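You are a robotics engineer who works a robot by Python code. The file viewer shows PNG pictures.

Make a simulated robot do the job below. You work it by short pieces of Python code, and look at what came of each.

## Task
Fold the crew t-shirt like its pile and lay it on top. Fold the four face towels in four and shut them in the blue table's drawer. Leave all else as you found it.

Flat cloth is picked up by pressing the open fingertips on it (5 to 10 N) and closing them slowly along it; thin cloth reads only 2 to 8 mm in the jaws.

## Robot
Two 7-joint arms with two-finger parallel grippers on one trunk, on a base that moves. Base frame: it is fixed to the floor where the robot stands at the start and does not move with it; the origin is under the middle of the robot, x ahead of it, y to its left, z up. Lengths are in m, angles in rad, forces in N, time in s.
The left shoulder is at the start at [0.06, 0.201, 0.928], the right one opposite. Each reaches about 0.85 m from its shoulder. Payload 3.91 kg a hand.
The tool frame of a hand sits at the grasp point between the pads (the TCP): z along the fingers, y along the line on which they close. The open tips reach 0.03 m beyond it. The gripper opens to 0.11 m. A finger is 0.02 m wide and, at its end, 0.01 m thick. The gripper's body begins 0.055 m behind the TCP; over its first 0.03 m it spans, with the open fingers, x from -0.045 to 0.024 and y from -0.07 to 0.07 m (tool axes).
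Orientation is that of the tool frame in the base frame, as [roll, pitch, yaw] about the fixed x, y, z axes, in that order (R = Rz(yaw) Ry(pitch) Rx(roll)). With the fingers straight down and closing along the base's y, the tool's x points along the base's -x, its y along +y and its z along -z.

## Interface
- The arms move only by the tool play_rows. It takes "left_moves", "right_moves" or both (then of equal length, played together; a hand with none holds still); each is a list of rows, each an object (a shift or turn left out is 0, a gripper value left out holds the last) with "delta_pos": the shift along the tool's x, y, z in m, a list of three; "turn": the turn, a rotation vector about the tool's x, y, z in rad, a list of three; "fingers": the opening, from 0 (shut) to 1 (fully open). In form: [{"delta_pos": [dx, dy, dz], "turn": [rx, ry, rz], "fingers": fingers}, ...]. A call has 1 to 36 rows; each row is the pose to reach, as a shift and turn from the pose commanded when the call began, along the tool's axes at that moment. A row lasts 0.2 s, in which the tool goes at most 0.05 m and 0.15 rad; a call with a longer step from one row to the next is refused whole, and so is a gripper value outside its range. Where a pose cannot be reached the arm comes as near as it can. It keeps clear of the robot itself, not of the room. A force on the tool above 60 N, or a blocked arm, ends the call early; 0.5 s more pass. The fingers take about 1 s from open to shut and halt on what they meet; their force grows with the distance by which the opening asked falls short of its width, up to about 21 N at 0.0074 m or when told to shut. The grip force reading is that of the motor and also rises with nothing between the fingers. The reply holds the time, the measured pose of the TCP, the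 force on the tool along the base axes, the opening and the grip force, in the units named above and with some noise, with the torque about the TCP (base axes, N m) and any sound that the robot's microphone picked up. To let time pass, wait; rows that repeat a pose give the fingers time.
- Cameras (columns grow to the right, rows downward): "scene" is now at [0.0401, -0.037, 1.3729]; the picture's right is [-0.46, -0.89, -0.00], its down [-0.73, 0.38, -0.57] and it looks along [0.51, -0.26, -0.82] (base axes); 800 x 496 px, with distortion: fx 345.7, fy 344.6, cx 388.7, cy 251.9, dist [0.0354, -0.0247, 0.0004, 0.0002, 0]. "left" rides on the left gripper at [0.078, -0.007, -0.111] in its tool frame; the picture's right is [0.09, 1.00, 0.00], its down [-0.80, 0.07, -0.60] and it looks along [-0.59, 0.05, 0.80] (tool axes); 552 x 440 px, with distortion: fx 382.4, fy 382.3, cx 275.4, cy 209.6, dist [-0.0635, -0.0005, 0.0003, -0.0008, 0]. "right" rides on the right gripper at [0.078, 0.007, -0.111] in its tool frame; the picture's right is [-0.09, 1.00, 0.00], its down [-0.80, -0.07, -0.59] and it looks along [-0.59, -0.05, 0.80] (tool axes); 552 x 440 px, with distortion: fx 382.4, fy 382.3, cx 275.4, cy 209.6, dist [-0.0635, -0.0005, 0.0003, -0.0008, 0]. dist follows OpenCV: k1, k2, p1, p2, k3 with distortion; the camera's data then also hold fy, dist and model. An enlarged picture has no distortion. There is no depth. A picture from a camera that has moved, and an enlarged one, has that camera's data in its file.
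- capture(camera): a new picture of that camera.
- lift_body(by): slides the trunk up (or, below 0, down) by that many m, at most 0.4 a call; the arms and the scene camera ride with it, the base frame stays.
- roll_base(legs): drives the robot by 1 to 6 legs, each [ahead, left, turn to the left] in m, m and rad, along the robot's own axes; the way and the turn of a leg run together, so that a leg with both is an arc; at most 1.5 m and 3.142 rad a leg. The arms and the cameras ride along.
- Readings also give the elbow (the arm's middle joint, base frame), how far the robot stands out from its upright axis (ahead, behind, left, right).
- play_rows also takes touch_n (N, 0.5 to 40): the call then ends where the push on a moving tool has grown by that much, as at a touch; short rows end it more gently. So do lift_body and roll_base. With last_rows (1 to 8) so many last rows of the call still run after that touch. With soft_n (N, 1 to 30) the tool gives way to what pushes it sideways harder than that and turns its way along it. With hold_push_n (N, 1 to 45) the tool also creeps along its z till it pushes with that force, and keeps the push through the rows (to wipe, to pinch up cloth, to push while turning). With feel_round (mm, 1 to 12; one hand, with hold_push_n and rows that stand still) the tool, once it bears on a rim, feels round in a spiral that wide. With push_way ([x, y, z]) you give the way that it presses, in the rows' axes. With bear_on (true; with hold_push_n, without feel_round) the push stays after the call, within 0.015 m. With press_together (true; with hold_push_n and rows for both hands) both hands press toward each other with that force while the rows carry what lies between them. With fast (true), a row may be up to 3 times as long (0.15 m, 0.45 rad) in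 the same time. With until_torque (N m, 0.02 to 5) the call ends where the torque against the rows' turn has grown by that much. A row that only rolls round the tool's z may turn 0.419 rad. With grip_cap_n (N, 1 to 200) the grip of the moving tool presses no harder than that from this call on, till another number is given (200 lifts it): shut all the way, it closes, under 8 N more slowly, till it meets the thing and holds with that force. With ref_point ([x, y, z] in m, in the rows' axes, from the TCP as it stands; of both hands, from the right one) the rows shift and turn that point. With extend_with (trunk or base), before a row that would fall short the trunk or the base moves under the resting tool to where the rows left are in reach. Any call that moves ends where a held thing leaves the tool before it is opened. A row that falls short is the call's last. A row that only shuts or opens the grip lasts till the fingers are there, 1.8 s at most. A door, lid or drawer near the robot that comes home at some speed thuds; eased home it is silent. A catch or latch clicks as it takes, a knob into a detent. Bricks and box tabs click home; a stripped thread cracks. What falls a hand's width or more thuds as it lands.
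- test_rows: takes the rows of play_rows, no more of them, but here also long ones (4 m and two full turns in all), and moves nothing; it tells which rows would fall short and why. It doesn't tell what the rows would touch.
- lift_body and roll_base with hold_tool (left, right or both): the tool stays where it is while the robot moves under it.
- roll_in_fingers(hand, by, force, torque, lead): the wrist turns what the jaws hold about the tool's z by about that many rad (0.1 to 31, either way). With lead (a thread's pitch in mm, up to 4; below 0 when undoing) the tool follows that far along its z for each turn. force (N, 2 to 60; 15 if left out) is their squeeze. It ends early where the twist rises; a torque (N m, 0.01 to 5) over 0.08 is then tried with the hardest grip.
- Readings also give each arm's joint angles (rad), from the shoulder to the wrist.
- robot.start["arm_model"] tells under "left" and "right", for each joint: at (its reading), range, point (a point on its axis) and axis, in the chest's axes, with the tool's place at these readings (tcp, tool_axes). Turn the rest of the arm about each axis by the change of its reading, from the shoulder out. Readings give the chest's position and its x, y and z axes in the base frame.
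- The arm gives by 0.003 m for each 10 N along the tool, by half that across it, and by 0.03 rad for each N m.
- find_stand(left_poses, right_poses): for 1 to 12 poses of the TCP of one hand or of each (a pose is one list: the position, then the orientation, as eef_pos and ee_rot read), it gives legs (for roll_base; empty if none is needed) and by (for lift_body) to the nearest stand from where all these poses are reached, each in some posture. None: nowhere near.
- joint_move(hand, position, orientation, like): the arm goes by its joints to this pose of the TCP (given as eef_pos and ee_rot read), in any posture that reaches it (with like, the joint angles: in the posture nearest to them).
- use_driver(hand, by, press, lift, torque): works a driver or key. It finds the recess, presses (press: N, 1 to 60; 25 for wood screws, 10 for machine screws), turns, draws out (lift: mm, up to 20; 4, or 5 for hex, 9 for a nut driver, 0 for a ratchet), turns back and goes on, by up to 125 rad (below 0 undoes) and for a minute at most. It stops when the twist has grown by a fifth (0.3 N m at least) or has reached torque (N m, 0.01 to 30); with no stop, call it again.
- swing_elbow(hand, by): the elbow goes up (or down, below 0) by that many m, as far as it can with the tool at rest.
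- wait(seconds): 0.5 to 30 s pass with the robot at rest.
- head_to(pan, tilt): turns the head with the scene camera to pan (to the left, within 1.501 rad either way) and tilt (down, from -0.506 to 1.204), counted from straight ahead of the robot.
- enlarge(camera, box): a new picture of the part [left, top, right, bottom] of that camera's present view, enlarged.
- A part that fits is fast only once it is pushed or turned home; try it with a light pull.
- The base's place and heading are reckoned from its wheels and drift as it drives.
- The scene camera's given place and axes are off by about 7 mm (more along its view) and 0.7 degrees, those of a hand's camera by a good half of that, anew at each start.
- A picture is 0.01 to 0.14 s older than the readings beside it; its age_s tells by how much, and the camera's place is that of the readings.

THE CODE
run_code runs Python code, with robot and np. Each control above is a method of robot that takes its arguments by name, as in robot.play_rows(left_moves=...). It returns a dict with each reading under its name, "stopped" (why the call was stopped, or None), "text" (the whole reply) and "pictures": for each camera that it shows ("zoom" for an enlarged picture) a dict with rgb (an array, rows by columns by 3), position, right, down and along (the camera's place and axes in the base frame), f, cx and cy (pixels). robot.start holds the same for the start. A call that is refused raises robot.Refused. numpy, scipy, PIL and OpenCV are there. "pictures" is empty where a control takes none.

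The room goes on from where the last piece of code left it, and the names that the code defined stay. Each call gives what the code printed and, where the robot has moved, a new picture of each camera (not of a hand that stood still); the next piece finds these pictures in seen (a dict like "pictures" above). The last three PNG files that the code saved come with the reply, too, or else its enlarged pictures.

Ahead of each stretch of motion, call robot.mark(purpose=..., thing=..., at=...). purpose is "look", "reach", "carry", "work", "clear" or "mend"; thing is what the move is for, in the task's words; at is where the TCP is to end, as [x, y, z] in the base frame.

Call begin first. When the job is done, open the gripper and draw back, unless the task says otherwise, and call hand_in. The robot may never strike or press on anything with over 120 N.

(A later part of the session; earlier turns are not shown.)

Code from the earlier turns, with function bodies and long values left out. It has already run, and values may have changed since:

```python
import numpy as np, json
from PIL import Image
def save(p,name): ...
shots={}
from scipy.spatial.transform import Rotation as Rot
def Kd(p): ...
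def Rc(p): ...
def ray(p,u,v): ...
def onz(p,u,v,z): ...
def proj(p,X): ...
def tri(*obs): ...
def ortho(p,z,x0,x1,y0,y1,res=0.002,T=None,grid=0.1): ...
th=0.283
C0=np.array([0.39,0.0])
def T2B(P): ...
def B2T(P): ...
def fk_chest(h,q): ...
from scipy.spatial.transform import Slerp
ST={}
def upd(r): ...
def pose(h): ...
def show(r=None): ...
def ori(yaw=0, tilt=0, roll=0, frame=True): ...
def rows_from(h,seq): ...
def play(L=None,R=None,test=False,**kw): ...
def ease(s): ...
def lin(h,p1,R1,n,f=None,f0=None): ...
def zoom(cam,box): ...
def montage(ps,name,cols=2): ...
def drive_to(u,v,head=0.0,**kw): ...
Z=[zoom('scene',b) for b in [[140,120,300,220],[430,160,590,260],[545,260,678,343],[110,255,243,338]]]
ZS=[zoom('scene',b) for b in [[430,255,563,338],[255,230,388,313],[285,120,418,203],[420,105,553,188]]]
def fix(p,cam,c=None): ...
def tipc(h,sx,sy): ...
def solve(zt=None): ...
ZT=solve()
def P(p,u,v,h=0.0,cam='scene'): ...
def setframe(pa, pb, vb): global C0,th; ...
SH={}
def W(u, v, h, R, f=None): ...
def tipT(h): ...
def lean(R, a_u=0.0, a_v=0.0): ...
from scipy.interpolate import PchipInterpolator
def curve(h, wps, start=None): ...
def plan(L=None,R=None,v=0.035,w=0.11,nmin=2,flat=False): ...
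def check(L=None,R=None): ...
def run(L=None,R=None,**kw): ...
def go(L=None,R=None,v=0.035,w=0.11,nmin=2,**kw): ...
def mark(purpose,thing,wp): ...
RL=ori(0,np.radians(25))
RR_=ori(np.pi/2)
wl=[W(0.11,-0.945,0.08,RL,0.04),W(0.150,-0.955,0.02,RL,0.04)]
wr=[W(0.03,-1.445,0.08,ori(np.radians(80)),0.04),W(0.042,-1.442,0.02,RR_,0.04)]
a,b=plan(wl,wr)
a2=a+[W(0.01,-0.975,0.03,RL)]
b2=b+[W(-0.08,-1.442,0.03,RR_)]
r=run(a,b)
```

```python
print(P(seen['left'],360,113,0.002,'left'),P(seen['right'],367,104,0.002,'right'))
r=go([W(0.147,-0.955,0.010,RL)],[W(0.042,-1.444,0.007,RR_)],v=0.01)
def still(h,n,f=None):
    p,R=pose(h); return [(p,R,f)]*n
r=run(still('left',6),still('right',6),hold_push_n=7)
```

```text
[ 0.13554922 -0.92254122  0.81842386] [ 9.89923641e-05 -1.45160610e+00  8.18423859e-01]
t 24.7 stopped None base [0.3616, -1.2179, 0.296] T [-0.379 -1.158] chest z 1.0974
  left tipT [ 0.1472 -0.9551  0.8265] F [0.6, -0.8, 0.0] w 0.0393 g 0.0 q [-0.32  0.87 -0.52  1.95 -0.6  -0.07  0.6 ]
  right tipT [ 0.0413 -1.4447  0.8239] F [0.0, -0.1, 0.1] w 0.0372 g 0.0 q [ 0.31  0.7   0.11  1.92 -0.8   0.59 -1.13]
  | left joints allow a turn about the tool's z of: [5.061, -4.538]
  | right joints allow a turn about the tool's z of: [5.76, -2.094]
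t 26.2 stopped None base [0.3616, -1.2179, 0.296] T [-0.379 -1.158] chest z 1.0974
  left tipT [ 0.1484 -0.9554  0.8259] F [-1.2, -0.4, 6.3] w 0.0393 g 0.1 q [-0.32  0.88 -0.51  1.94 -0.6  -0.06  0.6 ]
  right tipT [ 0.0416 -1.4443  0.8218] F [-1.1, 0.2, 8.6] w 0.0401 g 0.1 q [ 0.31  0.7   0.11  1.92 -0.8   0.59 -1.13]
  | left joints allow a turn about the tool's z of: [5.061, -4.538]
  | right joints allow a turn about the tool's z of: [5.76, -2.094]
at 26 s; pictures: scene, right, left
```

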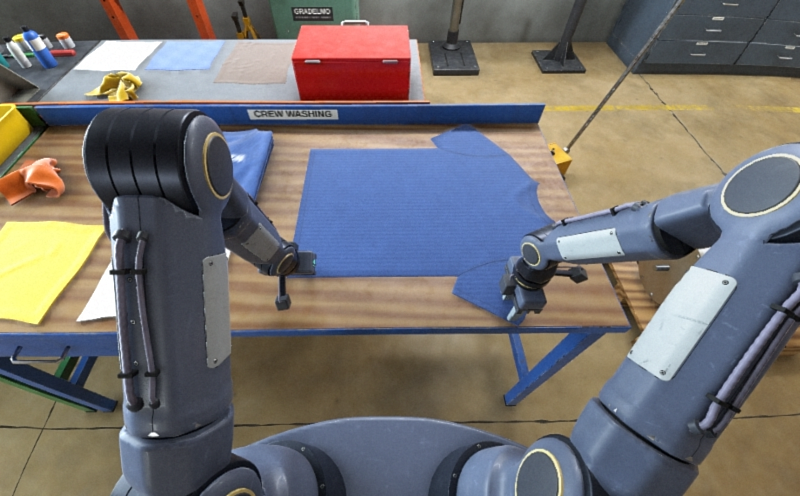

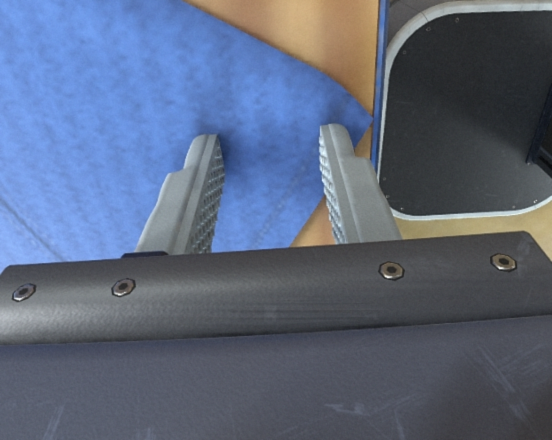

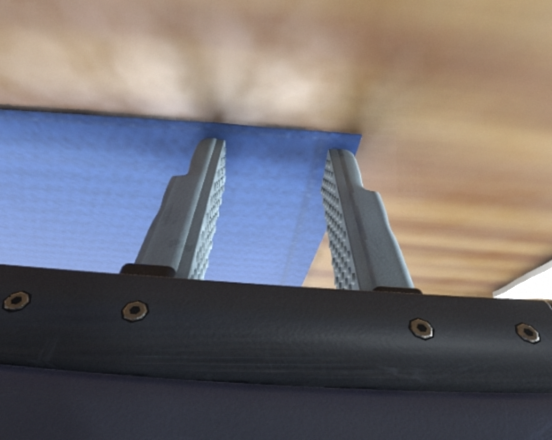

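```python
def dT(du,dv,dz=0.0):
    c,s_=np.cos(th),np.sin(th); return np.array([c*du-s_*dv,s_*du+c*dv,dz])
def closing(h,shift=(0,0),n=8,tail=2,w0=None,pre=0):
    p,R=pose(h); w0=ST[h+'_width'] if w0 is None else w0; out=[(p,R,None)]*pre
    for i in range(1,n+1): out.append((p+dT(*shift)*i/n,R,w0*(1-i/n)/0.11))
    return out+[out[-1]]*tail
mark('work','crew t-shirt',pose('left'))
r=run(closing('left',(0,-0.014)),closing('right',(0.014,0)),hold_push_n=7)
```

```text
t 28.8 stopped None base [0.3616, -1.2179, 0.296] T [-0.379 -1.158] chest z 1.0974
  left tipT [ 0.1492 -0.9688  0.826 ] F [-0.4, 0.8, 5.7] w 0.005 g 4.5 q [-0.36  0.89 -0.52  1.94 -0.57 -0.06  0.62]
  right tipT [ 0.0554 -1.4444  0.8219] F [-1.3, -1.1, 7.4] w 0.0053 g 3.7 q [ 0.32  0.73  0.13  1.87 -0.78  0.62 -1.15]
  | left joints allow a turn about the tool's z of: [5.061, -4.538]
  | right joints allow a turn about the tool's z of: [5.76, -2.094]
at 29 s; pictures: scene, right, left
```

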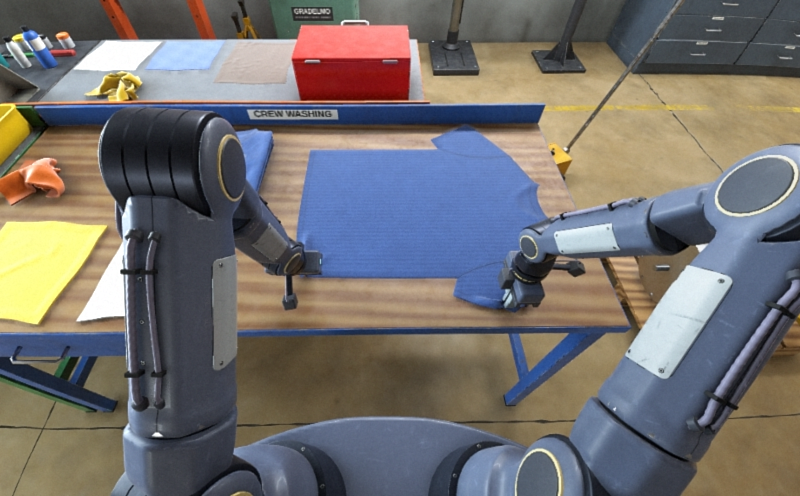

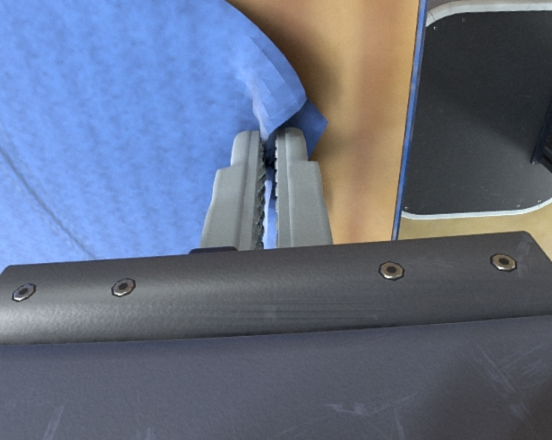

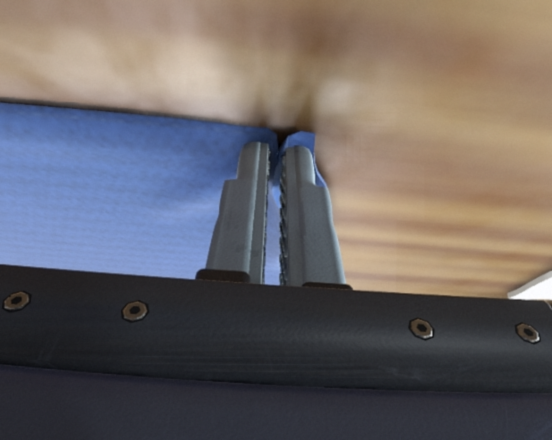

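```python
ZT=solve(0.8195)
setframe(T2B(P(Z[3],400,453))[0],T2B(P(Z[2],507,392))[0],-1.70); print(th,C0)
tl,tr=tipT('left'),tipT('right'); print(tl,tr)
RL=pose('left')[1]; RR_=pose('right')[1]
wl=[W(tl[0],tl[1],0.010,RL,0),W(tl[0]-0.02,tl[1],0.025,RL,0),W(tl[0]-0.135,tl[1],0.03,RL,0)]
wr=[W(tr[0],tr[1],0.007,RR_,0),W(tr[0]-0.02,tr[1],0.025,RR_,0),W(tr[0]-0.135,tr[1],0.03,RR_,0)]
mark('work','crew t-shirt',wl[-1])
a,b=plan(wl,wr,v=0.018)
a=still('left',2,0)+[(p,R,0) for p,R,f in a]; b=still('right',2,0)+[(p,R,0) for p,R,f in b]
r=run(a,b)
def top(p=None,box=(-0.15,0.85,-1.8,-0.4),res=0.0013,h=0.0,name='top.png',grid=0.1):
    p=robot.capture(camera='scene')['pictures']['scene'] if p is None else p
    Image.fromarray(ortho(fix(p,'scene'),ZT+h,*box,res,T=T2B,grid=grid)).save(name); return p
p=top()
```

```text
scene [ 0.002  -0.0044  0.0145  0.0133 -0.0029 -0.0058]
left [ 0.0003 -0.0029  0.0071  0.002  -0.0027 -0.002 ]
right [ 0.0019  0.0029  0.0025 -0.0024  0.0027  0.0018]
z 0.8190783031915503 res [-0.1 -0.4 -0.   0.3  0.7 -0.1 -0.2  0.4  0.3 -0.6  0.4  0.3 -0.6 -0.4
 -0.2  1.   0.8 -0.4  0.4  1.2 -0.2 -1.1 -0.4  0.2  0.1  0.1  0.2  0.1
 -0.2 -0.  -0.2 -0.1  0.4  0.1  0.4  0.2 -0.  -0.1 -0.  -0.1 -0.5 -0.3
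 -0.6 -0.2  0.4 -0.9  1.5  1.5 -0.3 -0.6  0.1 -1.   1.3  0.4 -0.5 -0.4
  0.7  1.1  0.5 -0.5  0.5  0.4 -0.4]
0.3142567305645283 [0.36213926 0.00183794]
[ 0.15027979 -0.97087781  0.00692825] [ 0.05643928 -1.4464812   0.00282179]
t 31.8 stopped None base [0.3616, -1.2179, 0.296] T [-0.378 -1.16 ] chest z 1.0974
  left tipT [ 0.0151 -0.9708  0.8466] F [0.6, -0.2, -0.9] w 0.0027 g 21.4 q [-0.65  0.83 -0.79  2.42 -0.42 -0.38  0.54]
  right tipT [-0.0786 -1.4456  0.8467] F [0.2, -0.1, -0.2] w 0.0053 g 3.1 q [ 0.3   0.45 -0.    2.34 -0.96  0.41 -1.  ]
  | left joints allow a turn about the tool's z of: [4.887, -5.236]
  | right joints allow a turn about the tool's z of: [6.109, -2.269]
at 32 s; pictures: scene, right, left, top.png
```

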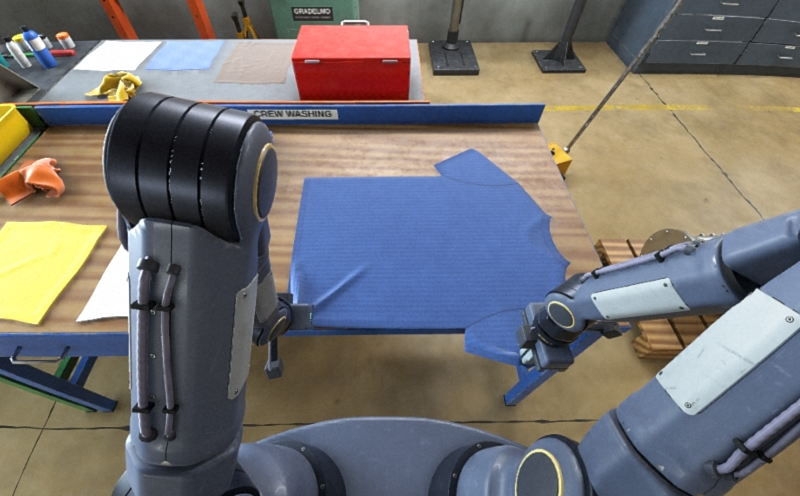

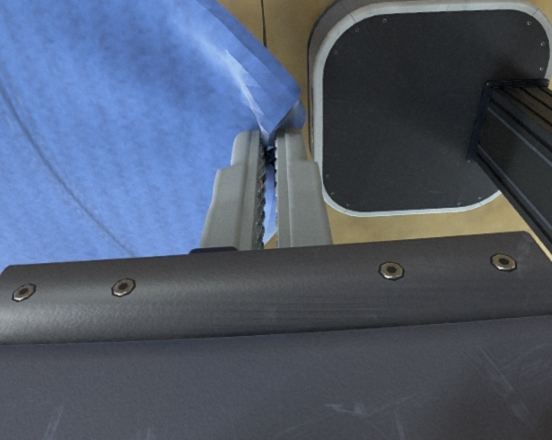

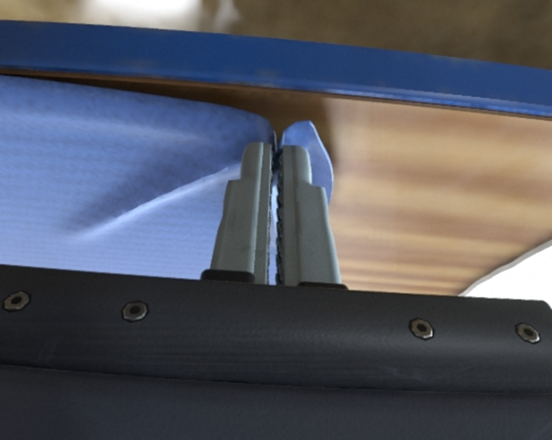

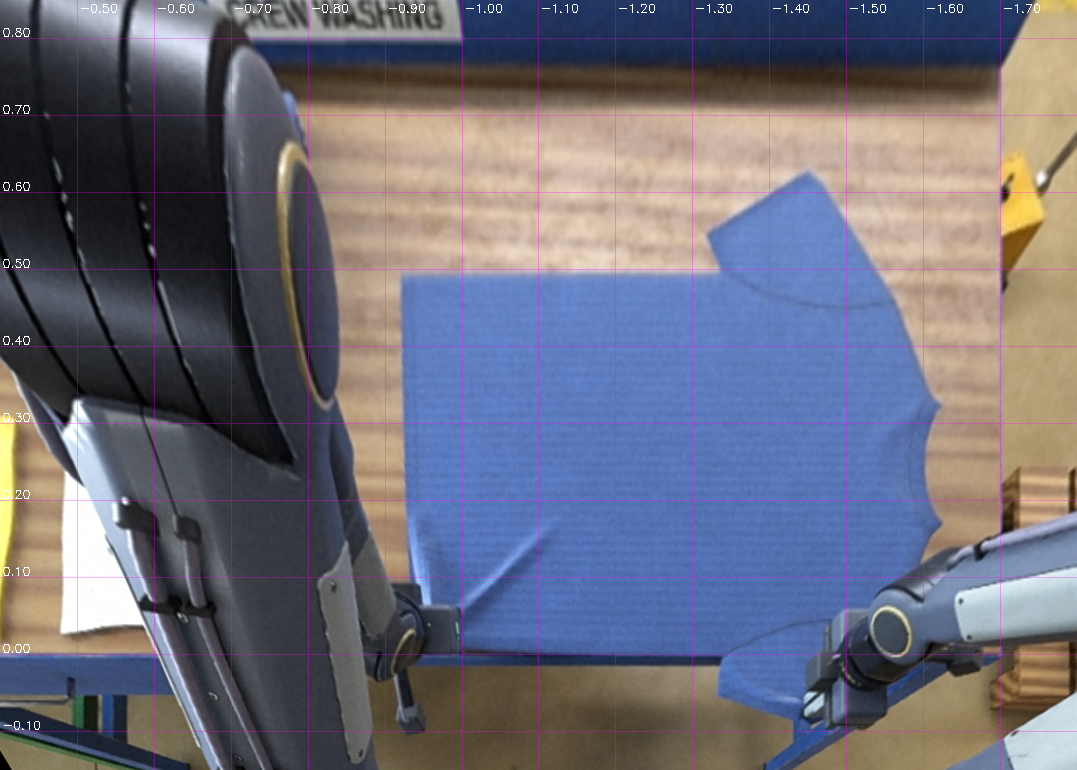

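```python
d2r=np.radians
RL0=ori(0); RR0=ori(np.pi/2)
vl,vr=tipT('left')[1],tipT('right')[1]
wl=[W(0.022,vl,0.045,ori(0,d2r(12)),0),W(0.035,vl,0.06,ori(0,d2r(-8)),0)]
wr=[W(-0.035,vr,0.10,lean(RR0,d2r(-5)),0),W(0.035,vr,0.15,lean(RR0,d2r(-12)),0)]
mark('work','crew t-shirt',W(0.2,vl,0.012,RL0))
r=go(wl,wr,v=0.025)
if ST['right_width']>0.0015 and ST['left_width']>0.0015:
    r=drive_to(-0.226,-1.16,head=ST['robot x, y, heading'][2]-th); show(r)
p=top()
```

```text
t 34.9 stopped None base [0.3616, -1.2179, 0.296] T [-0.378 -1.16 ] chest z 1.0974
  left tipT [ 0.0347 -0.9705  0.8784] F [0.1, -0.3, 0.2] w 0.0027 g 20.4 q [-0.14  0.65 -0.16  1.9  -0.36  0.78  0.32]
  right tipT [ 0.0348 -1.4457  0.9691] F [0.2, -0.3, -0.3] w 0.004 g 20.4 q [ 0.26  0.47  0.24  1.73 -0.5   1.2  -1.35]
  | left joints allow a turn about the tool's z of: [3.84, -3.84]
  | right joints allow a turn about the tool's z of: [5.76, -2.094]
legs [[0.152 0.003 0.   ]]
t 36.6 stopped None base [0.5079, -1.176, 0.302] T [-0.225 -1.165] chest z 1.0974
  left tipT [ 0.1857 -0.9698  0.8774] F [0.2, -0.1, 0.0] w 0.0027 g 21.0 q [-0.14  0.65 -0.16  1.89 -0.36  0.78  0.32]
  right tipT [ 0.186  -1.4444  0.9686] F [0.1, -0.4, -0.2] w 0.004 g 20.4 q [ 0.26  0.47  0.24  1.73 -0.5   1.21 -1.35]
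at 37 s; pictures: scene, right, left, top.png
```

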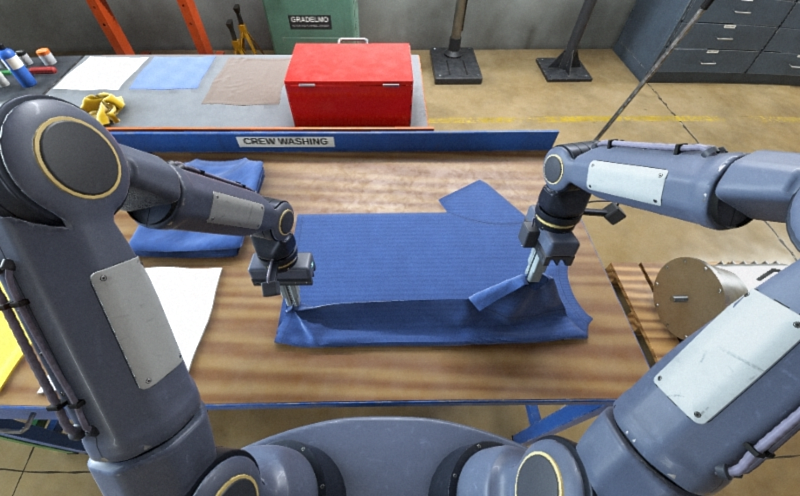

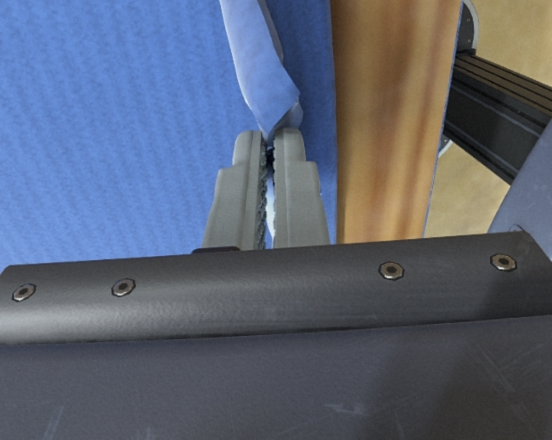

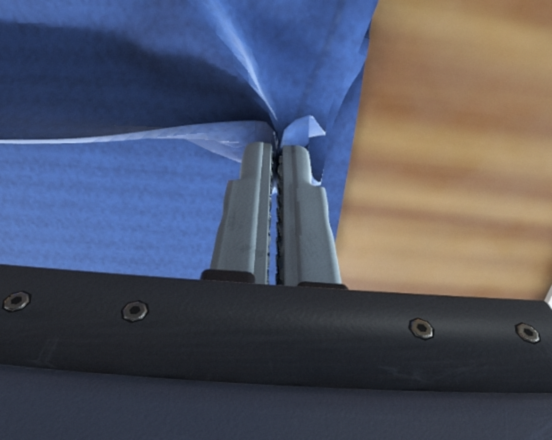

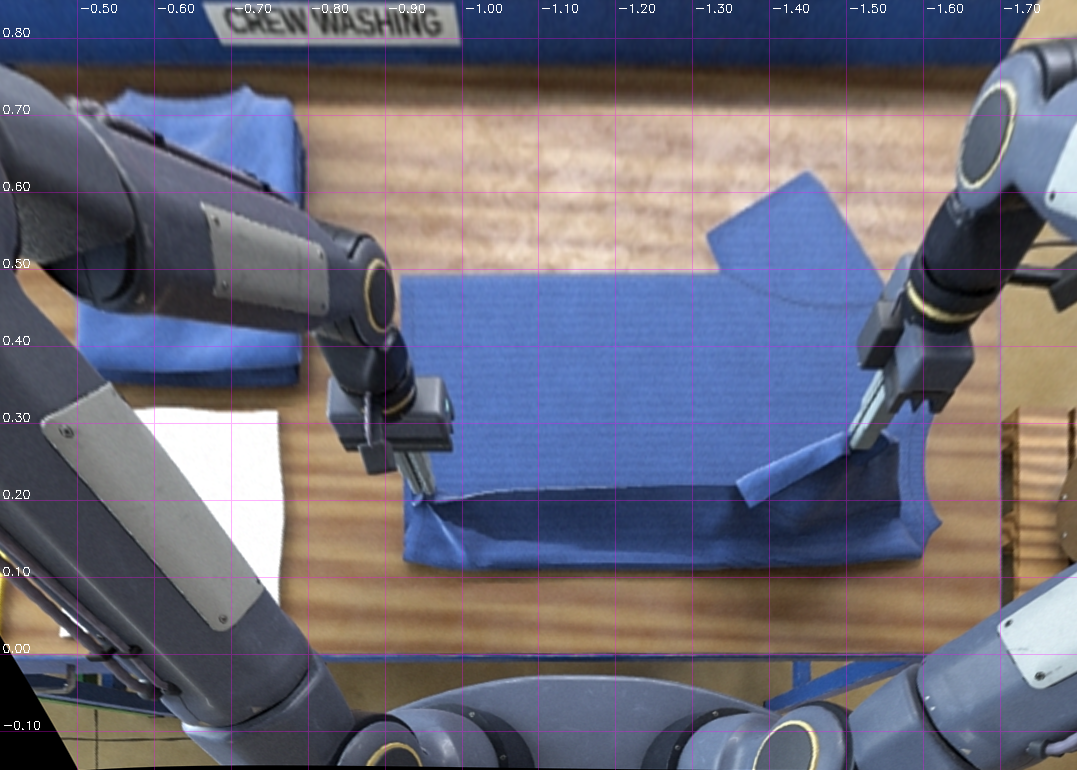

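```python
vl,vr=-0.970,-1.445
wl=[W(0.196,vl,0.04,ori(0,d2r(-24)),0),W(0.203,vl,0.017,ori(0,d2r(-40)),0)]
wr=[W(0.25,vr,0.10,lean(RR0,d2r(-22)),0),W(0.292,vr,0.018,lean(RR0,d2r(-35)),0)]
a,b=plan(wl,wr,v=0.022); t=check(a,b)
if 'every row' in t['text']: r=run(a,b)
p=top()
montage([zoom('scene',[250,250,383,353]),zoom('scene',[450,230,610,350])],'m.png')
```

```text
TEST 10 every row is in reach
t 39.7 stopped None base [0.508, -1.176, 0.302] T [-0.225 -1.165] chest z 1.0974
  left tipT [ 0.2027 -0.9705  0.8366] F [0.1, -0.2, 1.0] w 0.0027 g 21.0 q [-0.01  1.1  -0.11  1.29 -0.21  1.45  0.17]
  right tipT [ 0.2916 -1.4453  0.8371] F [0.7, -0.9, -0.2] w 0.0038 g 20.7 q [ 0.2   1.26  0.15  0.77 -0.5   1.71 -1.5 ]
  | left joints allow a turn about the tool's z of: [3.665, -3.665]
  | right joints allow a turn about the tool's z of: [4.887, -1.571]
at 40 s; pictures: scene, right, left, top.png, m.png
```

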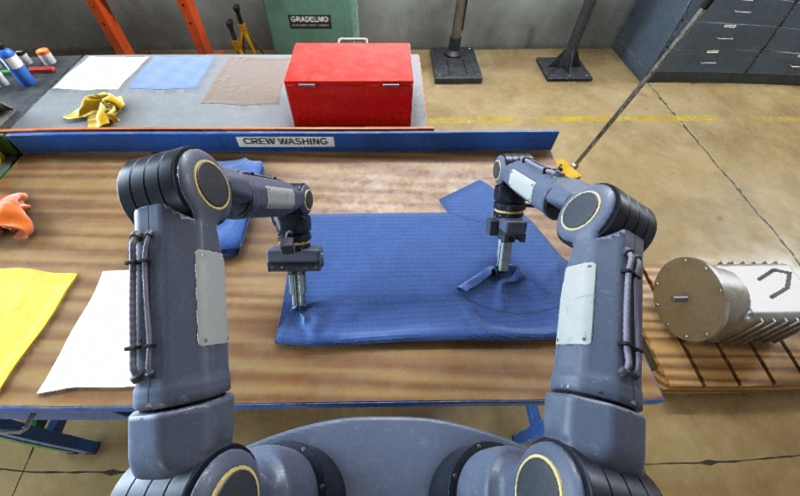

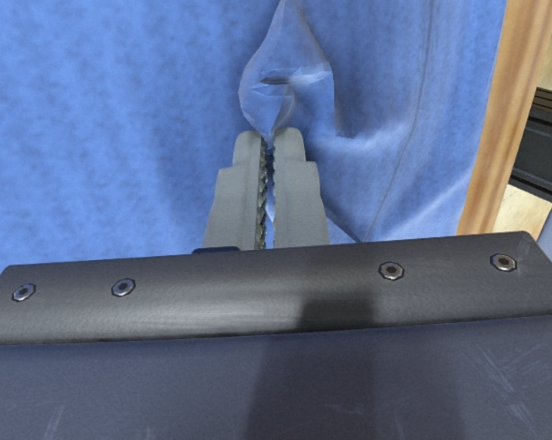

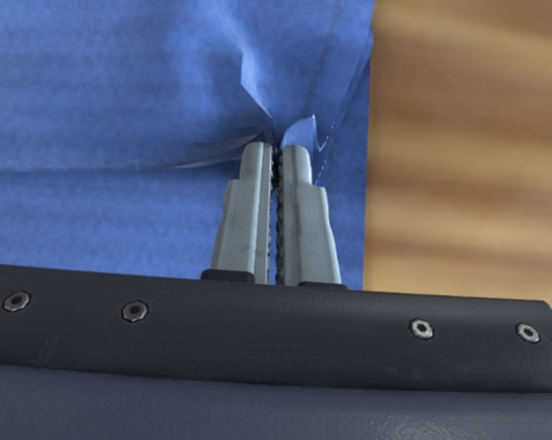

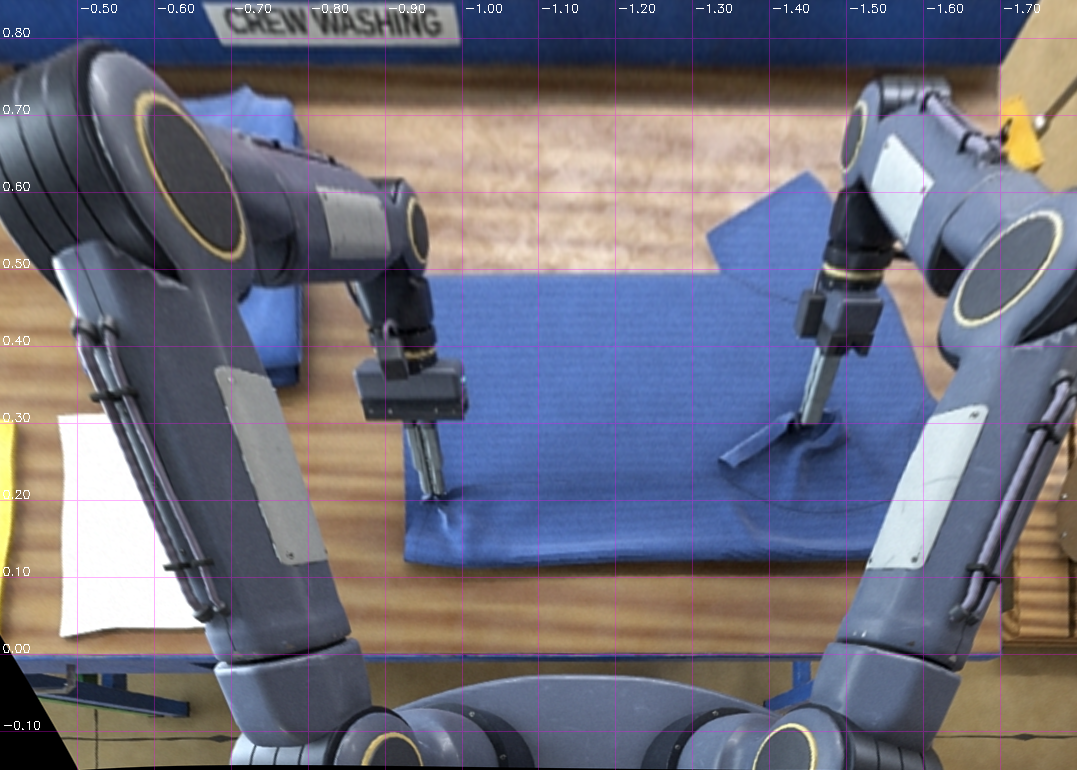

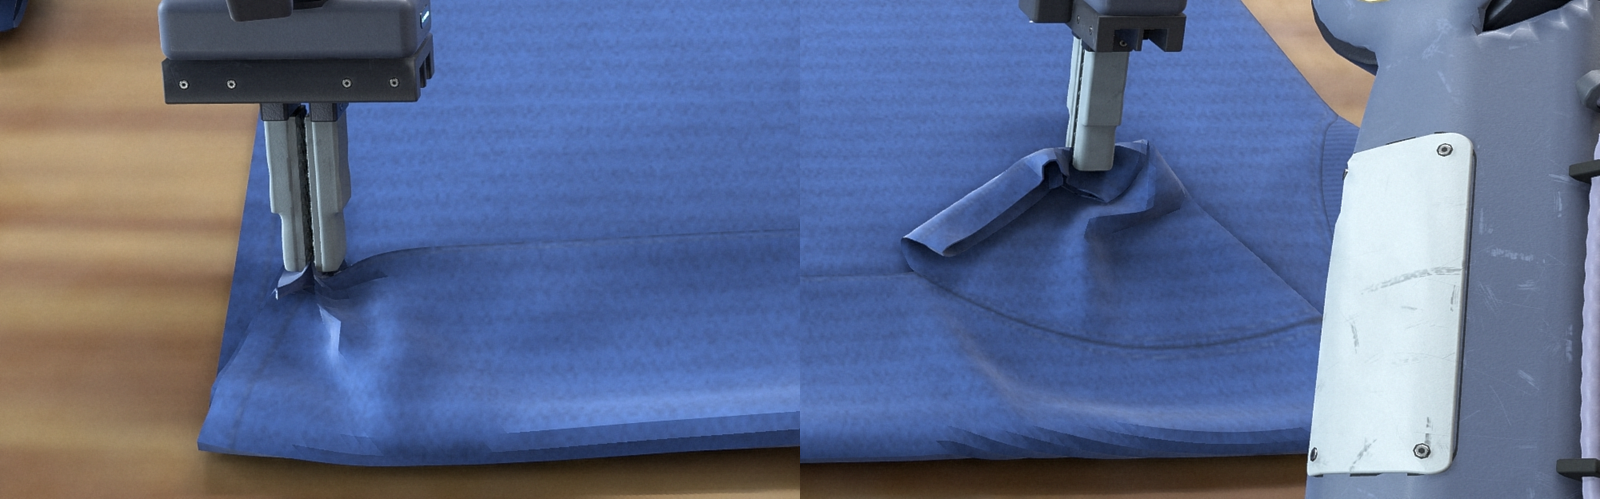

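```python
wl=[W(0.208,vl,0.018,ori(0,d2r(-40)),0.04),W(0.245,vl,0.05,ori(0,d2r(-32)),0.04),W(0.36,-0.93,0.11,ori(0,d2r(5)),0.04)]
wr=[W(0.305,vr,0.024,lean(RR0,d2r(-35)),0.035),W(0.335,vr,0.06,lean(RR0,d2r(-25)),0.04),W(0.46,-1.47,0.11,lean(ori(d2r(35)),d2r(15)),0.04)]
mark('clear','crew t-shirt',wl[-1])
a0=[W(0.203+0.0012*i,vl,0.017,ori(0,d2r(-40)),0.01*i) for i in(1,2,3,4,4)]
b0=[W(0.292+0.003*i,vr,0.018+0.0015*i,lean(RR0,d2r(-35)),0.009*i) for i in(1,2,3,4,4)]
def plan2(L=None,R=None,preL=None,preR=None,**kw):
    # plan that starts from the end of given rows
    keep=dict(ST)
    for h,pre in(('left',preL),('right',preR)):
        if pre:
            p,Rr,f=pre[-1]; ST[h+'_eef_pos']=list(p); ST[h+'_ee_rot']=list(Rr.as_euler('xyz'))
            if f is not None: ST[h+'_width']=f*0.11
    try: a,b=plan(L,R,**kw)
    finally: ST.clear(); ST.update(keep)
    return (None if a is None else (preL or [])+a),(None if b is None else (preR or [])+b)
a,b=plan2(wl[1:],wr[1:],a0,b0); t=check(a,b)
if 'every row' in t['text']: r=run(a,b)
p=top()
montage([zoom('scene',[250,250,383,353]),zoom('scene',[450,230,610,350])],'m.png')
```

```text
TEST 19 every row is in reach
t 44.6 stopped None base [0.508, -1.176, 0.302] T [-0.225 -1.165] chest z 1.0974
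  left tipT [ 0.3601 -0.9303  0.9286] F [-0.1, -0.4, -0.1] w 0.0397 g 0.0 q [-0.04  0.78 -0.12  1.35 -0.32  0.94  0.14]
  right tipT [ 0.4607 -1.4688  0.929 ] F [-0.3, 0.4, -0.1] w 0.0393 g 0.0 q [ 0.14  0.97  0.05  0.93 -0.41  0.97 -0.61]
  | left joints allow a turn about the tool's z of: [3.491, -3.665]
  | right joints allow a turn about the tool's z of: [4.014, -2.618]
at 45 s; pictures: scene, right, left, top.png, m.png
```

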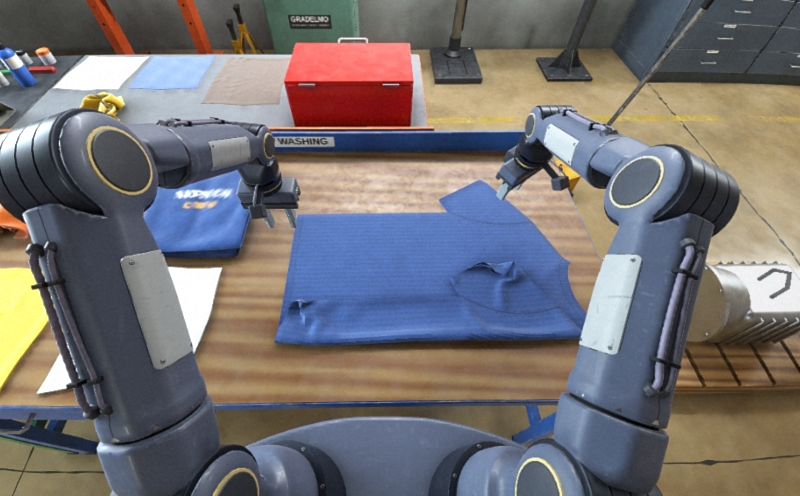

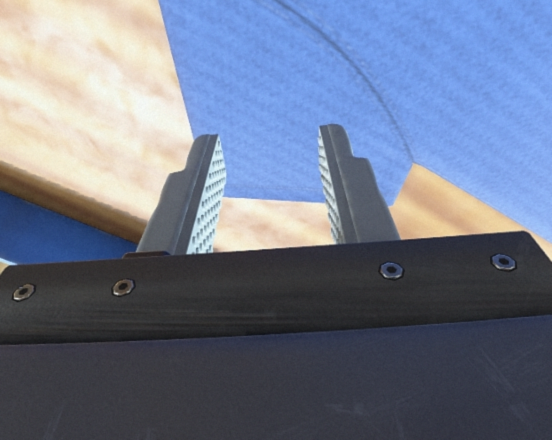

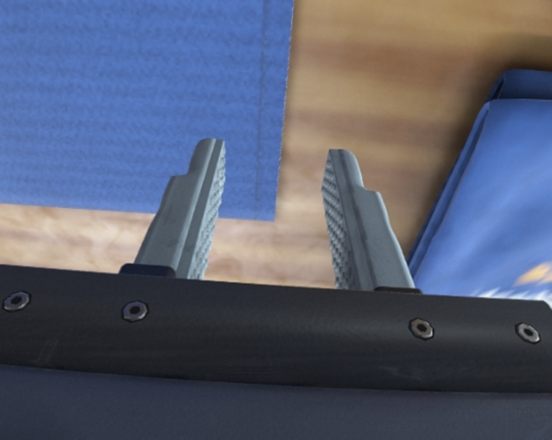

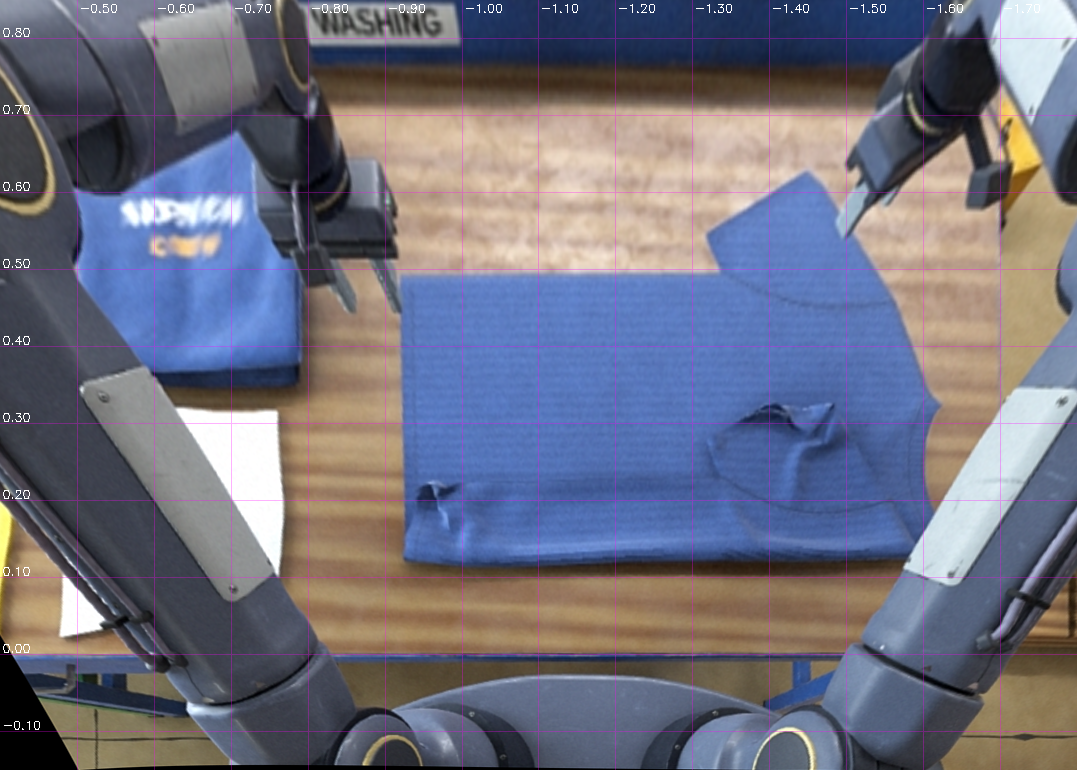

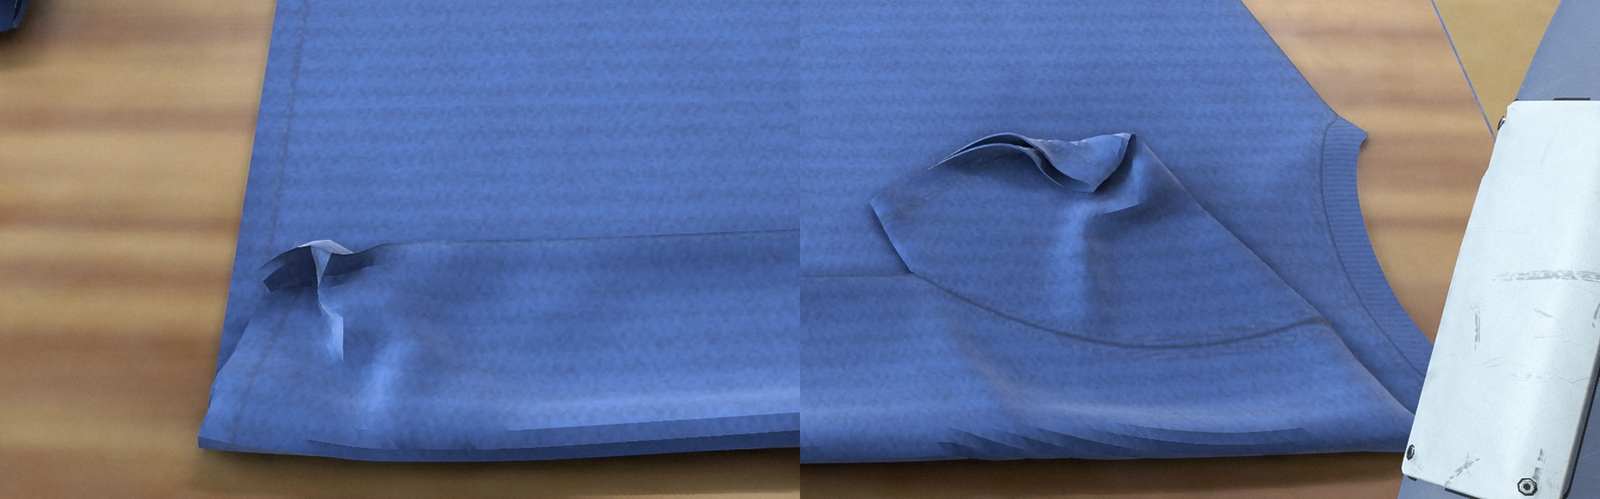

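```python
print(P(seen['left'],275,220,0.002,'left'))
RL=ori(0,d2r(18)); RR_=ori(0,d2r(40))
wl=[W(0.465,-0.947,0.045,ori(0,d2r(15)),0.034),W(0.486,-0.948,0.008,RL,0.034)]
wr=[W(0.58,-1.445,0.05,ori(d2r(5),d2r(36)),0.034),W(0.604,-1.441,0.012,RR_,0.034)]
a,b=plan(wl,wr,v=0.028); t=check(a,b)
mark('reach','crew t-shirt',wl[-1])
if 'every row' in t['text']: r=run(a,b)
```

```text
[ 0.4882066  -0.92119436  0.8210783 ]
TEST 9 every row is in reach
t 47.7 stopped None base [0.508, -1.176, 0.302] T [-0.225 -1.165] chest z 1.0974
  left tipT [ 0.4864 -0.9483  0.8273] F [0.0, -0.3, -0.5] w 0.0336 g 0.1 q [ 0.01  1.17 -0.12  0.96 -0.33  0.69  0.14]
  right tipT [ 0.6038 -1.4425  0.8303] F [-0.5, 1.2, 0.3] w 0.0332 g 0.0 q [ 0.14  1.43 -0.03  0.49 -0.29  0.5  -0.08]
  | left joints allow a turn about the tool's z of: [3.491, -3.316]
  | right joints allow a turn about the tool's z of: [3.316, -3.142]
at 48 s; pictures: scene, right, left
```

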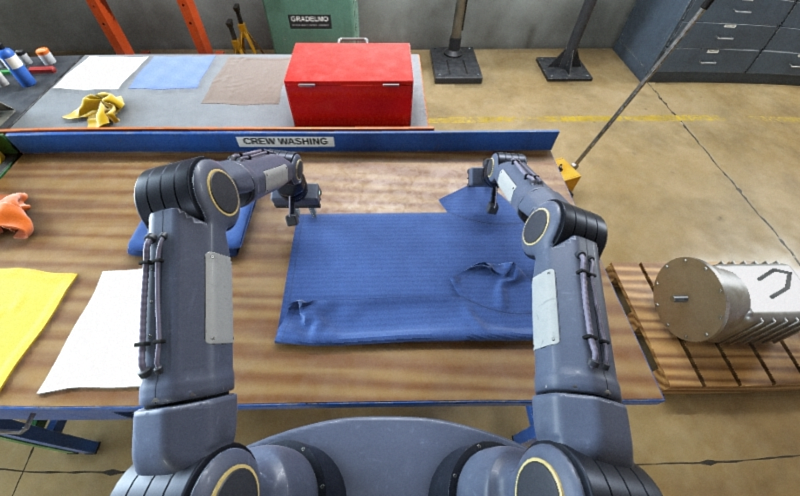

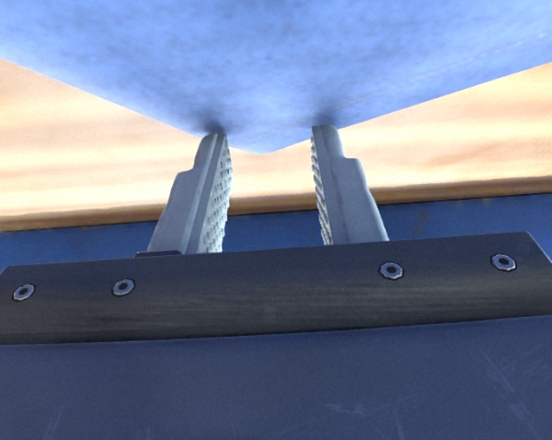

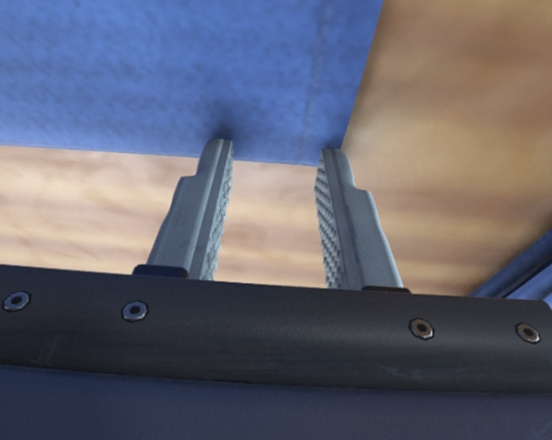

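```python
mark('work','crew t-shirt',W(0.29,-0.948,0.017,RL))
r=run(closing('left',(0,-0.004),n=7,tail=3,pre=5),closing('right',(0,0),n=7,tail=3,pre=5),hold_push_n=7)
tl,tr=tipT('left'),tipT('right')
wl=[W(tl[0]-0.002,tl[1],0.025,RL,0),W(0.455,-0.948,0.06,ori(0,d2r(20)),0)]
wr=[W(tr[0]-0.004,tr[1],0.035,RR_,0),W(0.545,-1.441,0.12,ori(0,d2r(34)),0)]
a,b=plan(wl,wr,v=0.022); a=[(p,R,0) for p,R,f in a]; b=[(p,R,0) for p,R,f in b]
if min(ST['left_width'],ST['right_width'])>0.0015: r=run(a,b)
```

```text
t 52.7 stopped None base [0.508, -1.176, 0.302] T [-0.225 -1.165] chest z 1.0975
  left tipT [ 0.4892 -0.952   0.8253] F [-0.2, -0.3, 7.4] w 0.0021 g 20.9 q [ 0.    1.19 -0.13  0.94 -0.33  0.7   0.15]
  right tipT [ 0.6126 -1.4431  0.8274] F [-1.5, 2.0, 9.0] w 0.0029 g 21.2 q [ 0.15  1.5  -0.01  0.36 -0.28  0.55 -0.1 ]
  | left joints allow a turn about the tool's z of: [3.491, -3.316]
  | right joints allow a turn about the tool's z of: [3.316, -2.967]
t 55.5 stopped None base [0.508, -1.176, 0.302] T [-0.225 -1.165] chest z 1.0974
  left tipT [ 0.4541 -0.9484  0.8745] F [0.3, -0.5, -0.9] w 0.0021 g 20.9 q [-0.04  0.99 -0.16  1.2  -0.34  0.61  0.19]
  right tipT [ 0.5451 -1.4402  0.9335] F [-0.6, 1.2, -0.2] w 0.0029 g 20.5 q [ 0.05  1.06 -0.09  0.87 -0.3   0.61  0.  ]
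  | left joints allow a turn about the tool's z of: [3.491, -3.491]
  | right joints allow a turn about the tool's z of: [3.491, -3.316]
at 56 s; pictures: scene, right, left
```

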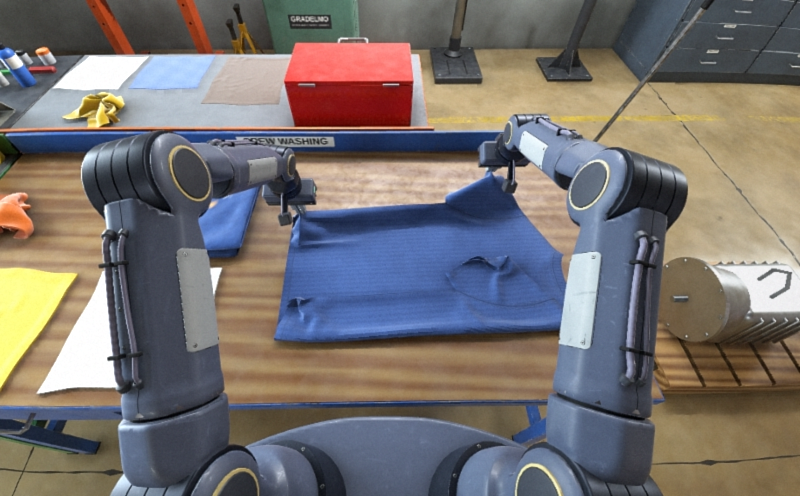

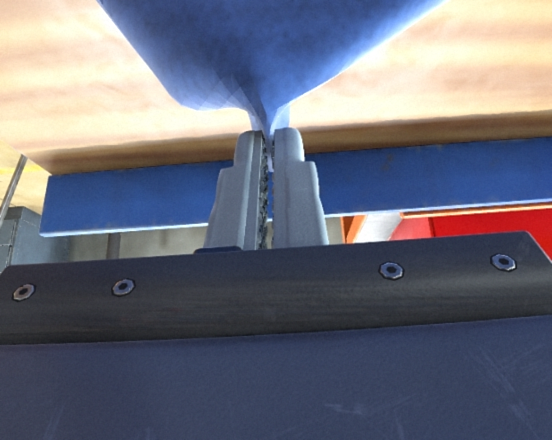

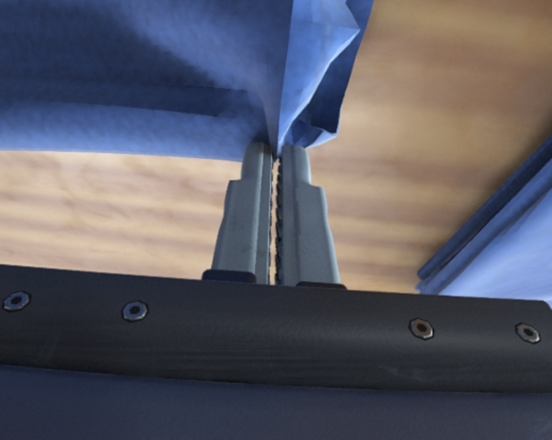

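```python
p=top(box=(-0.05,0.75,-1.75,-0.75),res=0.001)
```

```text
at 56 s; pictures: top.png
```

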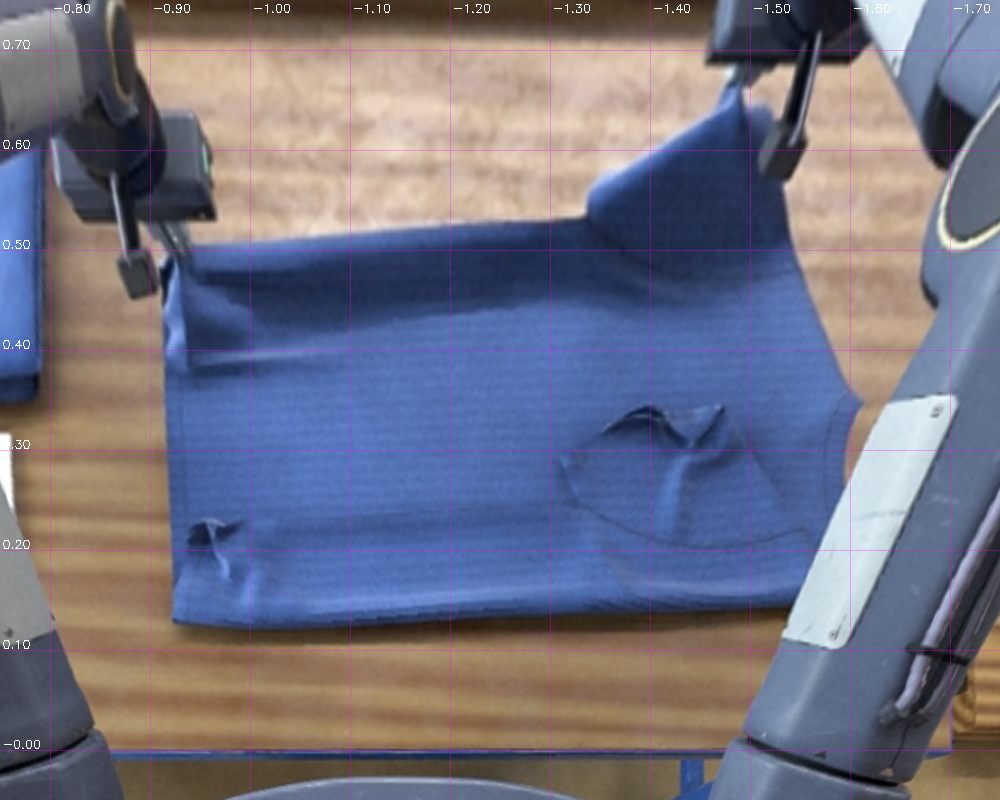

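```python
wl=[W(0.395,-0.948,0.066,ori(0,d2r(26)),0),W(0.34,-0.948,0.055,ori(0,d2r(36)),0),W(0.312,-0.948,0.028,ori(0,d2r(43)),0)]
wr=[W(0.43,-1.438,0.155,ori(0,d2r(36)),0),W(0.305,-1.442,0.12,ori(0,d2r(40)),0),W(0.225,-1.445,0.04,ori(0,d2r(43)),0)]
a,b=plan(wl,wr,v=0.025); t=check(a,b)
if 'every row' in t['text']: r=run(a,b)
p=top(box=(-0.05,0.75,-1.75,-0.75),res=0.001,h=0.006)
```

```text
TEST 16 every row is in reach
t 59.4 stopped None base [0.508, -1.176, 0.302] T [-0.225 -1.165] chest z 1.0978
  left tipT [ 0.3116 -0.9472  0.8467] F [0.6, -0.8, -1.3] w 0.0021 g 21.1 q [-0.43  0.96 -0.69  2.1  -0.27 -0.58  0.36]
  right tipT [ 0.2247 -1.4452  0.8578] F [-0.2, 1.8, 0.2] w 0.0029 g 21.6 q [-0.12  0.74 -0.58  2.34 -0.38 -0.73  0.08]
  | left joints allow a turn about the tool's z of: [4.712, -5.411]
  | right joints allow a turn about the tool's z of: [5.585, -4.538]
at 59 s; pictures: scene, right, left, top.png
```

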